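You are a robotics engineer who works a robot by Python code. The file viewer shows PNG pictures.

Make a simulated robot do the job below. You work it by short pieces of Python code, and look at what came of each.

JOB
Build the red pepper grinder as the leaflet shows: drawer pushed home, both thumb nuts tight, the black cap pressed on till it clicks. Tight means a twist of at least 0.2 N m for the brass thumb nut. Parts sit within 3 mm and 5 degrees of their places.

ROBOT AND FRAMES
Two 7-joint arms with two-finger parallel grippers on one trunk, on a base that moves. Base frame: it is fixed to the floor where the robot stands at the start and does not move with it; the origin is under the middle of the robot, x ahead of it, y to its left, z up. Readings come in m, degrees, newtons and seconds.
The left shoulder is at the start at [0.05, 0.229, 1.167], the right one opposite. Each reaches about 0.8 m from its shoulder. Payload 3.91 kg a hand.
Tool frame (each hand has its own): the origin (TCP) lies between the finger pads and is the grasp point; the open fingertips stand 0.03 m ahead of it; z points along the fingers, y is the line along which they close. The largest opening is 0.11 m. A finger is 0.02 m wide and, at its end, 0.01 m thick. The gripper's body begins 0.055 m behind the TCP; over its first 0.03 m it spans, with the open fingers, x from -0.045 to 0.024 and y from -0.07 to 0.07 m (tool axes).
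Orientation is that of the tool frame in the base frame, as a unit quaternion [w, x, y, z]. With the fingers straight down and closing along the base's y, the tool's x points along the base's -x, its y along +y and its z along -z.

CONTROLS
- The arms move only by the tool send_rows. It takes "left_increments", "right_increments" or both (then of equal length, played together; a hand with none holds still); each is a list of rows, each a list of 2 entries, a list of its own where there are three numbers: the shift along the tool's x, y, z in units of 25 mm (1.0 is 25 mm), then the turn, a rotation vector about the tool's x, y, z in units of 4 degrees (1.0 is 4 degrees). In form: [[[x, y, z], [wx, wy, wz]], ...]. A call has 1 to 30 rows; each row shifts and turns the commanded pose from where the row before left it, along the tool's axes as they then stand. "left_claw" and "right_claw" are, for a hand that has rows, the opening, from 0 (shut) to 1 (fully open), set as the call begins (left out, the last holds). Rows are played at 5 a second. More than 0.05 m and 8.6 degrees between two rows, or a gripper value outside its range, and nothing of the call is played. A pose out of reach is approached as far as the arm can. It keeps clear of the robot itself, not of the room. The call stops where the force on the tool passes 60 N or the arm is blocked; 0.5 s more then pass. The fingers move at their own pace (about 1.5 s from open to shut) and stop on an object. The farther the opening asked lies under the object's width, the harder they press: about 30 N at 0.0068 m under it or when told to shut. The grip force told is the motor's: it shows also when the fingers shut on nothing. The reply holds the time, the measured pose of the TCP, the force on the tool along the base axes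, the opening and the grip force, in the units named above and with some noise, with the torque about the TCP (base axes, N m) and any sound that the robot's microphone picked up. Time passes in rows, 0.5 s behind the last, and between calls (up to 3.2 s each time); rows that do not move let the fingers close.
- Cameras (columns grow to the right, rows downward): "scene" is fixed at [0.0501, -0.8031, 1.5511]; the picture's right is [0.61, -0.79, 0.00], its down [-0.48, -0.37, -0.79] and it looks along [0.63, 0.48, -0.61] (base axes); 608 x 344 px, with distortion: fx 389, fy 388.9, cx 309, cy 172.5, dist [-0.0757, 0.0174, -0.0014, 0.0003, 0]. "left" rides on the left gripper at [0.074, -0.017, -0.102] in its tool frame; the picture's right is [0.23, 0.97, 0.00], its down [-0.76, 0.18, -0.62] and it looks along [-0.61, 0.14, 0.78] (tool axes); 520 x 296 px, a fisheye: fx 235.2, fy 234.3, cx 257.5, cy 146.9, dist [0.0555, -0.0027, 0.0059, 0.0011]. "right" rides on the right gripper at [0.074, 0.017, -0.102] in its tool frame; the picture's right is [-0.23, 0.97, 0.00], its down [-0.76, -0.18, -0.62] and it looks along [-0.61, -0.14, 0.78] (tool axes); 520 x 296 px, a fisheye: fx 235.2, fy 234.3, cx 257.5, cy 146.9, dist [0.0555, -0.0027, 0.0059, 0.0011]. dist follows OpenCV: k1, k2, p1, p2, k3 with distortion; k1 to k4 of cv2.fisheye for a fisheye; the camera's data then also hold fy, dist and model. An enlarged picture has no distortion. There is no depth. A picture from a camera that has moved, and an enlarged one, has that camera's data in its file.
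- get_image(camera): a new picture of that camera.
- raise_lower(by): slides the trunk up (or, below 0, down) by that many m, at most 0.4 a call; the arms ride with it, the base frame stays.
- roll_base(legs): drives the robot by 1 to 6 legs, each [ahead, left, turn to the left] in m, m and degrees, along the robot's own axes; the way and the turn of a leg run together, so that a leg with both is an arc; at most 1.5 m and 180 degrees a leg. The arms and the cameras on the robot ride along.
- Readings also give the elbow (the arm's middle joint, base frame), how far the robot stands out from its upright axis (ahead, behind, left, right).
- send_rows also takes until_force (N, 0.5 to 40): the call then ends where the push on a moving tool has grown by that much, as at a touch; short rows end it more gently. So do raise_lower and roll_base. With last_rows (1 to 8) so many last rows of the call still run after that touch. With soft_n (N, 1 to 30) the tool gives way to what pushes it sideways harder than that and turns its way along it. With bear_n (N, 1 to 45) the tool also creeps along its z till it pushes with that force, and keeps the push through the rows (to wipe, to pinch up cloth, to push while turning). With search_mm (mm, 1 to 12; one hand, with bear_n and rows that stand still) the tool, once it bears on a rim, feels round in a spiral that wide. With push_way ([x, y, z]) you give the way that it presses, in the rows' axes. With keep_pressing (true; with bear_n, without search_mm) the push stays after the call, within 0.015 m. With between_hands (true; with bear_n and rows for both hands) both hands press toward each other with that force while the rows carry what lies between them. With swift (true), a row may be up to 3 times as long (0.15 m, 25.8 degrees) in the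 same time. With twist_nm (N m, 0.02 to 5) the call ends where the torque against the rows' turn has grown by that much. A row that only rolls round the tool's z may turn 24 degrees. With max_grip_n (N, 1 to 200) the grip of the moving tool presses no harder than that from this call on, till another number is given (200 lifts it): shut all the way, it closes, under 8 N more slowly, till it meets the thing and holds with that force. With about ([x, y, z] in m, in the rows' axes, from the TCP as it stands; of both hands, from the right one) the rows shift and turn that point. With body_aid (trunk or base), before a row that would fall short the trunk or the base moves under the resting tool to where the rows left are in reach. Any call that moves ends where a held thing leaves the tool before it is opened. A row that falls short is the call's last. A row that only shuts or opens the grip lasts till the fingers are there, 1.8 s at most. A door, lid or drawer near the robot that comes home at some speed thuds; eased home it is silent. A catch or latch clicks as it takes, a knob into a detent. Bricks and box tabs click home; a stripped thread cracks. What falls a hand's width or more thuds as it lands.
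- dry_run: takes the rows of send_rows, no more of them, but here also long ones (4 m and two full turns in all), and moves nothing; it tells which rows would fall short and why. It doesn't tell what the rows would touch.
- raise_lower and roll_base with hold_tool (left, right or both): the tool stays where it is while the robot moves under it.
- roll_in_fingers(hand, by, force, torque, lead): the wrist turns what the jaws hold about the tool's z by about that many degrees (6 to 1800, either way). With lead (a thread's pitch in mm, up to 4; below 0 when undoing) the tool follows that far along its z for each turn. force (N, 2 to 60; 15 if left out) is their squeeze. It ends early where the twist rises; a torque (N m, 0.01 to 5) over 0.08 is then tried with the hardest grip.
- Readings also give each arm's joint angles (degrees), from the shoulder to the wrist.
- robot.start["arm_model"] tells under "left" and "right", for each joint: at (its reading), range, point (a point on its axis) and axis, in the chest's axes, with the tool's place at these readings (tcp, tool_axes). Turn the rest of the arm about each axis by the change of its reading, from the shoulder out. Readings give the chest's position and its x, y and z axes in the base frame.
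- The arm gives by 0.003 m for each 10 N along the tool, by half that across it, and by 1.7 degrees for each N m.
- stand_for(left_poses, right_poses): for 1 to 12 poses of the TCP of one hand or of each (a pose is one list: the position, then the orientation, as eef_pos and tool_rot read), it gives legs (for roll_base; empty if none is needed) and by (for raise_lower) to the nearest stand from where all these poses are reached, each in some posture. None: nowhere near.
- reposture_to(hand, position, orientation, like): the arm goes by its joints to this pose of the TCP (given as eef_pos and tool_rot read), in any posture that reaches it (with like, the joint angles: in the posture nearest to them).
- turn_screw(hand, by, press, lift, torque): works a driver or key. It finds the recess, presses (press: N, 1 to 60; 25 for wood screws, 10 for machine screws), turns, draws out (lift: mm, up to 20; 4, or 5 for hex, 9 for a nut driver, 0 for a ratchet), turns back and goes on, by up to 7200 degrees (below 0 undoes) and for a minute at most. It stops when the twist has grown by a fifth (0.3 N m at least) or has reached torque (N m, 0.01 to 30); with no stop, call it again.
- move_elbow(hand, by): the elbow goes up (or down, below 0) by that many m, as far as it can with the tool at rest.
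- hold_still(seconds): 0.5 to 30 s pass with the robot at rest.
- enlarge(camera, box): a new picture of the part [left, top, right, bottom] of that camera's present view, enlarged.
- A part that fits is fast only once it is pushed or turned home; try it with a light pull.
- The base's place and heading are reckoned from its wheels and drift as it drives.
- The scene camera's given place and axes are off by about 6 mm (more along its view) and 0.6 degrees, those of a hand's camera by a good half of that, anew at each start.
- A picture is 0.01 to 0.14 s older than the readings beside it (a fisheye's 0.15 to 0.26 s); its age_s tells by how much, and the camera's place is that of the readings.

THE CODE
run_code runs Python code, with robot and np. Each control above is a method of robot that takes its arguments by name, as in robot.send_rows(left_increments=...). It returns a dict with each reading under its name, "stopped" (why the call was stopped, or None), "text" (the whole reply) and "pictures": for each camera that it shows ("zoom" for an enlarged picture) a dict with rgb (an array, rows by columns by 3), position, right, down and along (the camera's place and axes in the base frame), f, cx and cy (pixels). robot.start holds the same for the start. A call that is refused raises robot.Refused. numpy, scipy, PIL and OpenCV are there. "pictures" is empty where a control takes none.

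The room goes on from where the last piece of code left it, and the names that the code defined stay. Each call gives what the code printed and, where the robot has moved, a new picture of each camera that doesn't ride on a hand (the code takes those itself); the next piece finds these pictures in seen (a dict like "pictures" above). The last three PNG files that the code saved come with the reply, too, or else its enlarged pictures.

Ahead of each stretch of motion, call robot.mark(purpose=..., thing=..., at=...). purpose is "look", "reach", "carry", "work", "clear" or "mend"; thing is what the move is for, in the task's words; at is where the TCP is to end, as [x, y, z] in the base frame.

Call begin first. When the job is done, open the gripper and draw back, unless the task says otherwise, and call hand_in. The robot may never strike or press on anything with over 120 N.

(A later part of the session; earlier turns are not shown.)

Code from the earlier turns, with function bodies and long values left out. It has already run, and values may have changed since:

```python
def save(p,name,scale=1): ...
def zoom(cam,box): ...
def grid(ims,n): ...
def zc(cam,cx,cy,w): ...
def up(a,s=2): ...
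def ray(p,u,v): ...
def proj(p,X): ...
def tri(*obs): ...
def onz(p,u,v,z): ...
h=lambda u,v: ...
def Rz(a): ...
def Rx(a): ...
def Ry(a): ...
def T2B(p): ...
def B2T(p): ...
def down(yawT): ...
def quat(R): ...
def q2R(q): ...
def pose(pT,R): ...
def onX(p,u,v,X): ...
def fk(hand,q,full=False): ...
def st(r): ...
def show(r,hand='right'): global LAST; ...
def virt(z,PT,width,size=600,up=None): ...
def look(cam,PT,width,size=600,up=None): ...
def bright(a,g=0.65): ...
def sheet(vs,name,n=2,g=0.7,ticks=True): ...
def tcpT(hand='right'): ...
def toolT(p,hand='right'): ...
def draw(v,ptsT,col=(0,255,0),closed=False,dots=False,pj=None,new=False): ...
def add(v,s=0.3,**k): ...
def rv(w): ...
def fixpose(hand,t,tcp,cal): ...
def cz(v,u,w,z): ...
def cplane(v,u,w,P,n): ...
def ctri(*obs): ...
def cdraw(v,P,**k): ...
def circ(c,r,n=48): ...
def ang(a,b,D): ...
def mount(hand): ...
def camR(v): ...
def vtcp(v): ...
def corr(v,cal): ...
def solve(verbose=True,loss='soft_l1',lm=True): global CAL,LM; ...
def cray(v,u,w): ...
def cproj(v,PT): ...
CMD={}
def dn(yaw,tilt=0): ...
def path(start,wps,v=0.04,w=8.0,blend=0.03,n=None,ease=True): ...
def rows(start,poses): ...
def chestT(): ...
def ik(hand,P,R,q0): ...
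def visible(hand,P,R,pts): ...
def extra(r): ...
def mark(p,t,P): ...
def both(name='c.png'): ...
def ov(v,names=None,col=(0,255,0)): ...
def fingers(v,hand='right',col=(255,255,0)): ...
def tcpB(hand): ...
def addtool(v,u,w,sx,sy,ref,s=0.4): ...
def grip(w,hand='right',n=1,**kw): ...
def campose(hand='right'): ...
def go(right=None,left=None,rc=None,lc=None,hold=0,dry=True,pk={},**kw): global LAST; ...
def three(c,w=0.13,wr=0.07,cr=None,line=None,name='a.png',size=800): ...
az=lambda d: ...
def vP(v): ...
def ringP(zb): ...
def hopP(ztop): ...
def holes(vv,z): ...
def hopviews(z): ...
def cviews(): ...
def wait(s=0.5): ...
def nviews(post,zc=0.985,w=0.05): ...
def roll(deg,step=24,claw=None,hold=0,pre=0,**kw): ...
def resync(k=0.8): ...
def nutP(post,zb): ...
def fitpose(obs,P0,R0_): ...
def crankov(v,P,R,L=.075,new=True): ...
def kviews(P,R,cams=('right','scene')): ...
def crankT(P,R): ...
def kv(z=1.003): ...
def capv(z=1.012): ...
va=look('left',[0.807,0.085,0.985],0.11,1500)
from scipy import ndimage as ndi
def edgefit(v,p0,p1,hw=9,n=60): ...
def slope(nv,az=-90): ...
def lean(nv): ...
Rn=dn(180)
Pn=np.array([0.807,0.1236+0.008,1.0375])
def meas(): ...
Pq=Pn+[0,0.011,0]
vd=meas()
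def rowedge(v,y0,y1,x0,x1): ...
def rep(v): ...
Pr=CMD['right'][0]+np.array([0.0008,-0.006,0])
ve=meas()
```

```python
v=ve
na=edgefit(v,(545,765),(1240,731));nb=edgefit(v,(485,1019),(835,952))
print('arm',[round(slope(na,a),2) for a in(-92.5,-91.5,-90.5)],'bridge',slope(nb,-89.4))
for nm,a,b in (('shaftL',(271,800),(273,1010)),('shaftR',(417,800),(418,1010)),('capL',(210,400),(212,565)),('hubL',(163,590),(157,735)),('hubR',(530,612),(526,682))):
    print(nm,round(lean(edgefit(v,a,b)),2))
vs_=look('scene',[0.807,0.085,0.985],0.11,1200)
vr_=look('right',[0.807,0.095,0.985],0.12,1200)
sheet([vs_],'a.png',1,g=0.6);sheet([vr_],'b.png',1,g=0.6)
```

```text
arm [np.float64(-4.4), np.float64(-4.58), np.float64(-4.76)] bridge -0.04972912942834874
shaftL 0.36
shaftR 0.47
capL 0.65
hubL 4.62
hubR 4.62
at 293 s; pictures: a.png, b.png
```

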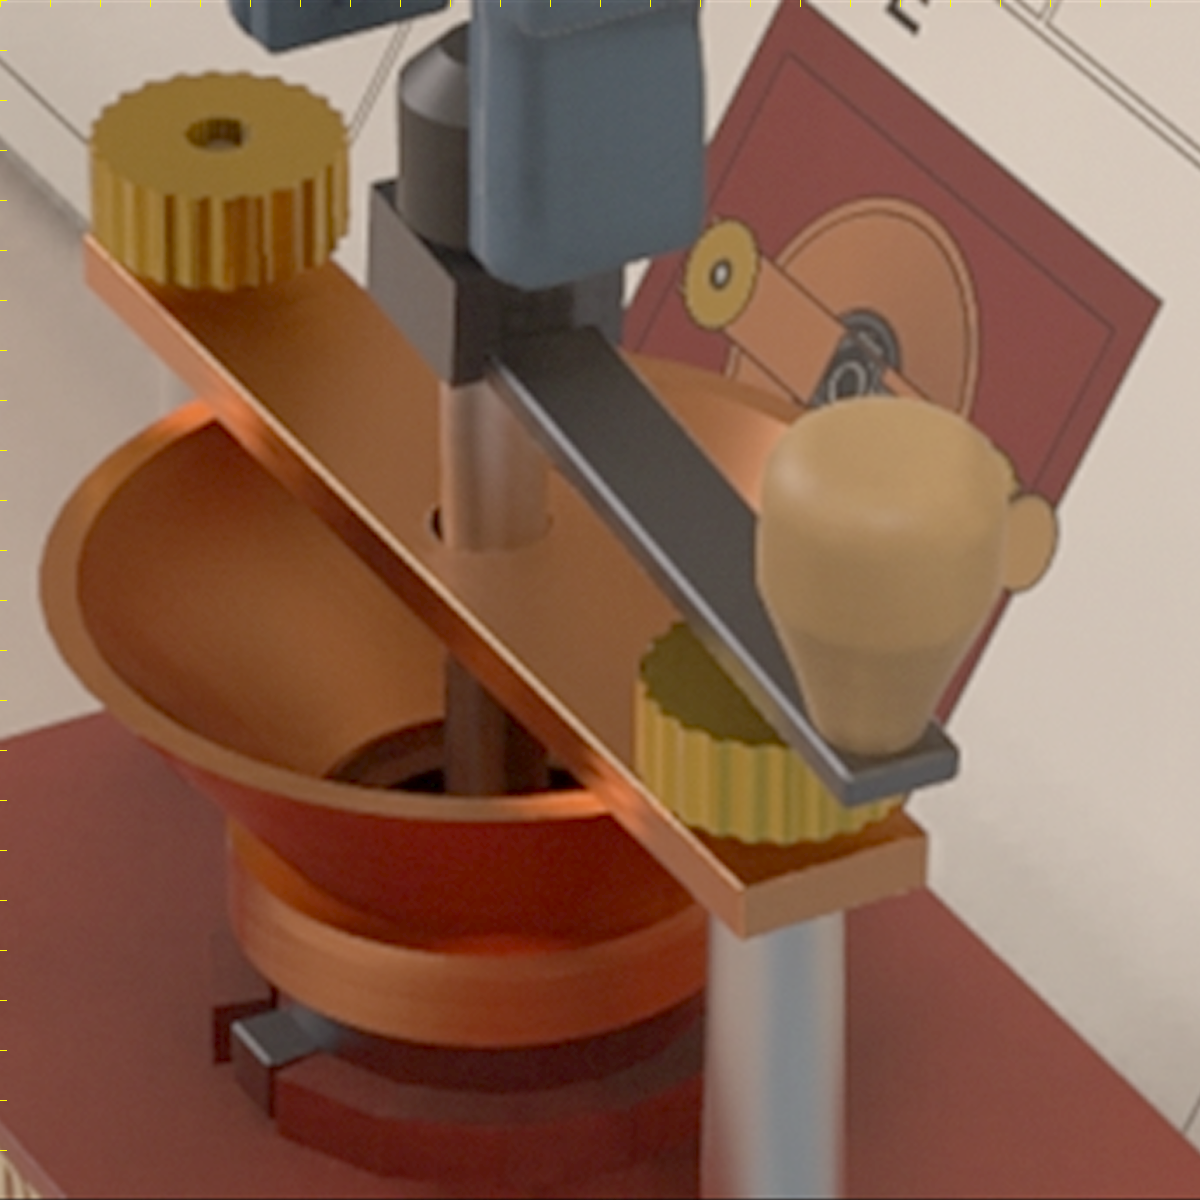

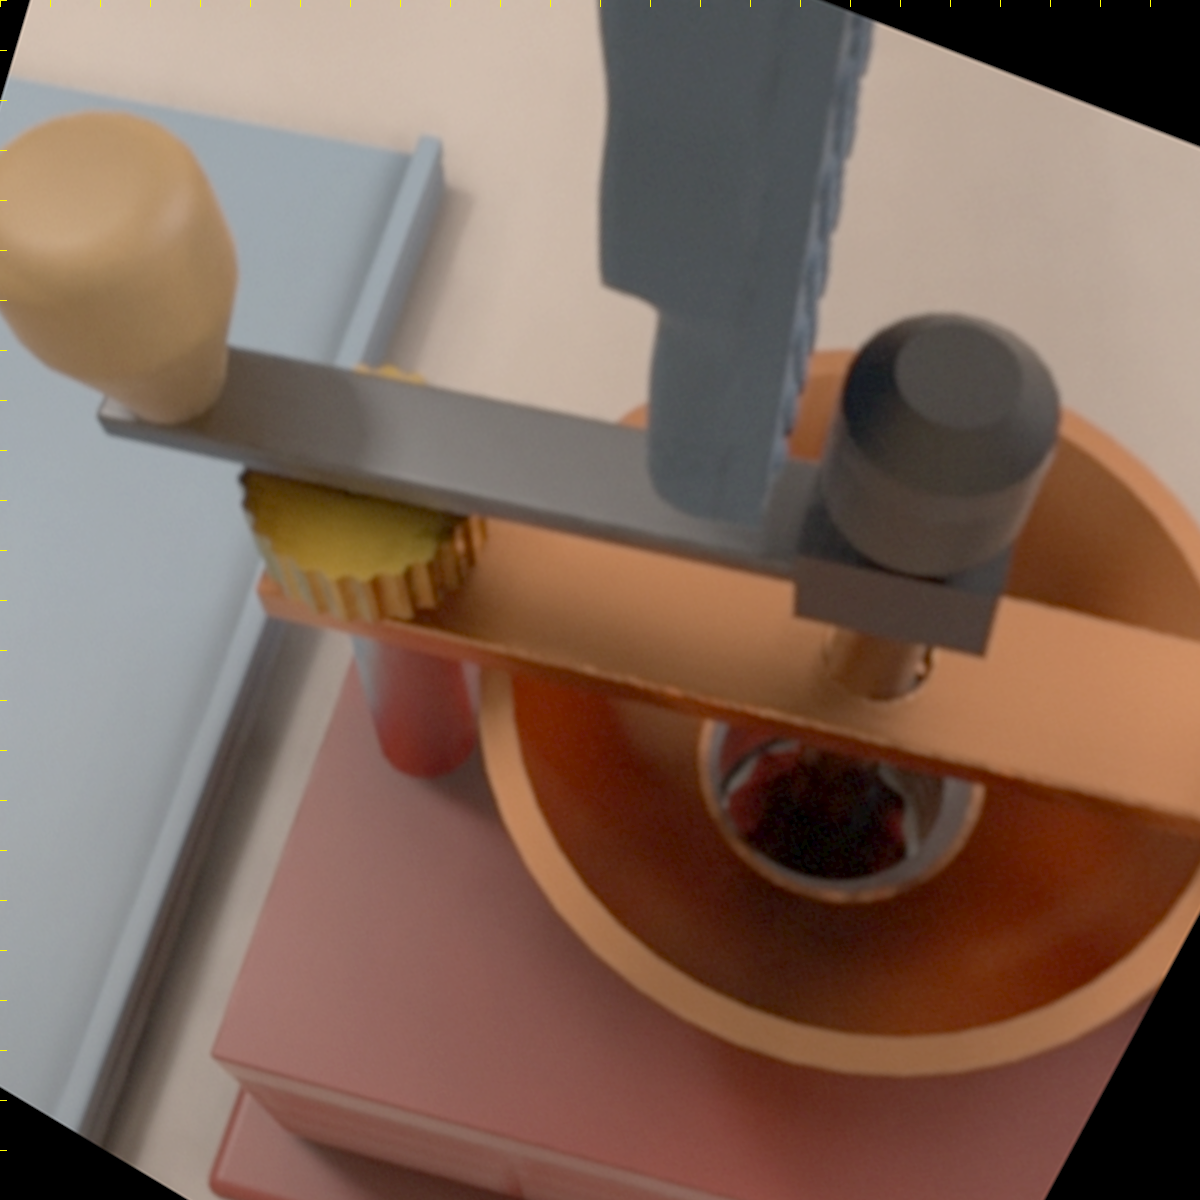

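```python
nr=edgefit(vr_,(450,391),(600,421),hw=7);nr1=edgefit(vr_,(240,348),(600,421),hw=6)
nl=edgefit(ve,(545,689),(1070,670))
nbr=edgefit(vr_,(1020,597),(1190,636),hw=6);nbr2=edgefit(vr_,(490,664),(1190,830),hw=6)
def dirof(a,b):
    d=np.cross(a,b);d*=-np.sign(d[1])/np.linalg.norm(d);return np.degrees([np.arctan2(d[1],d[0]),np.arcsin(d[2])]).round(2)
print('arm',dirof(nr,na),dirof(nr1,na),dirof(nr1,nl));print('bridge',dirof(nbr,nb),dirof(nbr2,nb))
nbody=edgefit(vr_,(230,1059),(740,1190),hw=5);print('body',dirof(nbody,nb))
```

```text
arm [-91.06  -4.66] [-90.91  -4.69] [-90.93  -4.71]
bridge [-89.89   0.1 ] [-88.95  -0.19]
body [-89.17  -0.12]
at 293 s; pictures: none, as the robot has not moved
```

```python
Pe=np.array([0.745,0.09,1.17])
mark('clear','red pepper grinder',Pe)
r=go(right=[(Pr+[0,-0.004,0.045],Rn),(Pe,Rn)],pk=dict(v=0.018),hold=3)
vf=meas();rep(vf)
dx=rowedge(vf,1000,1030,1115,1150)-1135.4
na=edgefit(vf,(545+dx,765),(1240+dx,731));nb=edgefit(vf,(485+dx,1019),(835+dx,952))
print('arm',slope(na,-91.0),'bridge',slope(nb,-89.4))
vs2=[look(cam,[0.80,0.12,0.93],0.26,900) for cam in ('scene','left')]
sheet(vs2,'b.png',2,g=0.6)
```

```text
t 295.8 stopped None | T pos [0.7445 0.0908 1.1677] z [-0.002  -0.0004 -1.    ] yaw -179.94 open 0.04 grip 0.2 F [ 0.5  0.6 -0.5] M [ 0.02 -0.01  0.  ] q [-30.4, 136.2, 41.7, 96.5, -51.5, 87.2, 69.1]
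   rows 10 err mm [-0.5  0.8 -2.3] deg [-0.02  0.11  0.06] chest z 1.1682
   cam-tcp [0.7447 0.0907 1.1682] vs cmd [-0.3  0.7 -1.8] [-0.03 -0.09 -0.06]
cap -795.5 shaft hi -719.7 shaft lo -718.9 ref 1134.2
arm -4.6805184414136045 bridge -0.03461490808814044
at 296 s; pictures: scene, b.png
```

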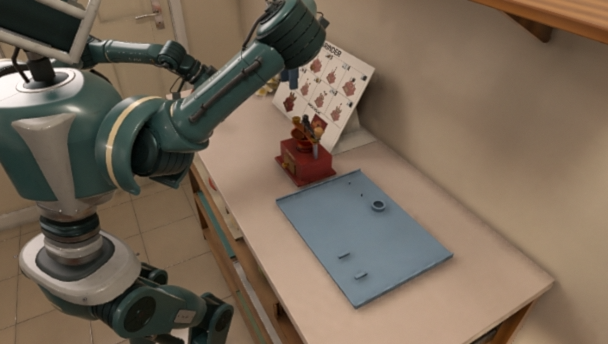

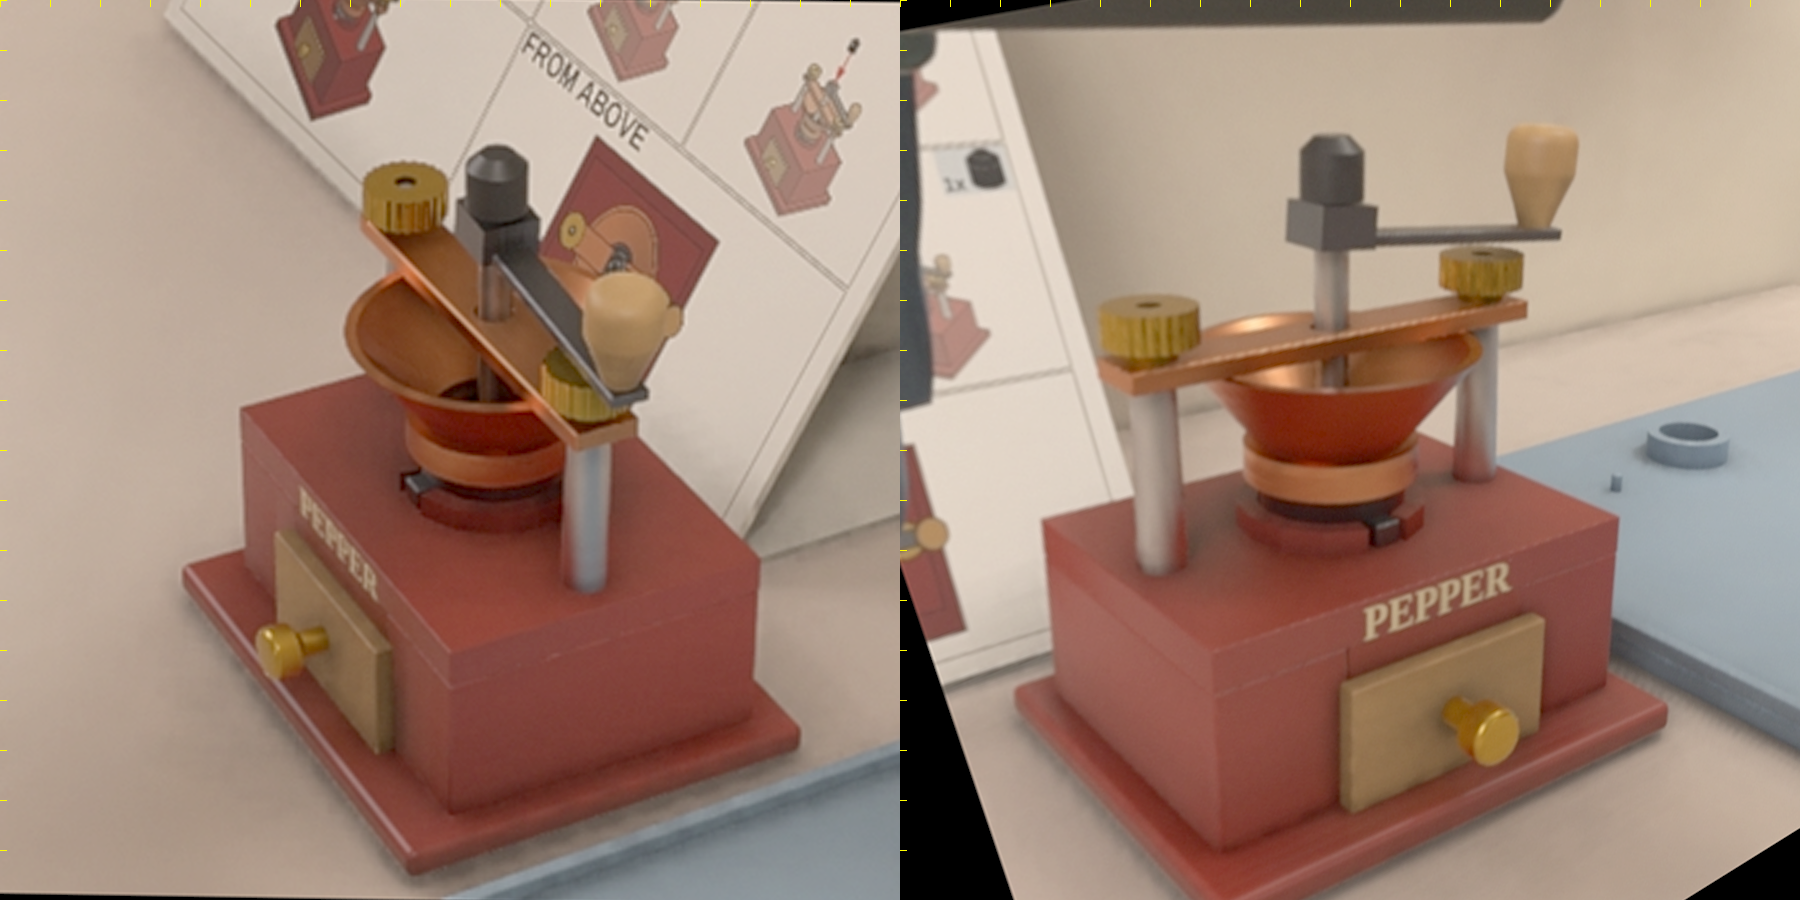

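Request:
hand_in()

```text
Handed in.
```

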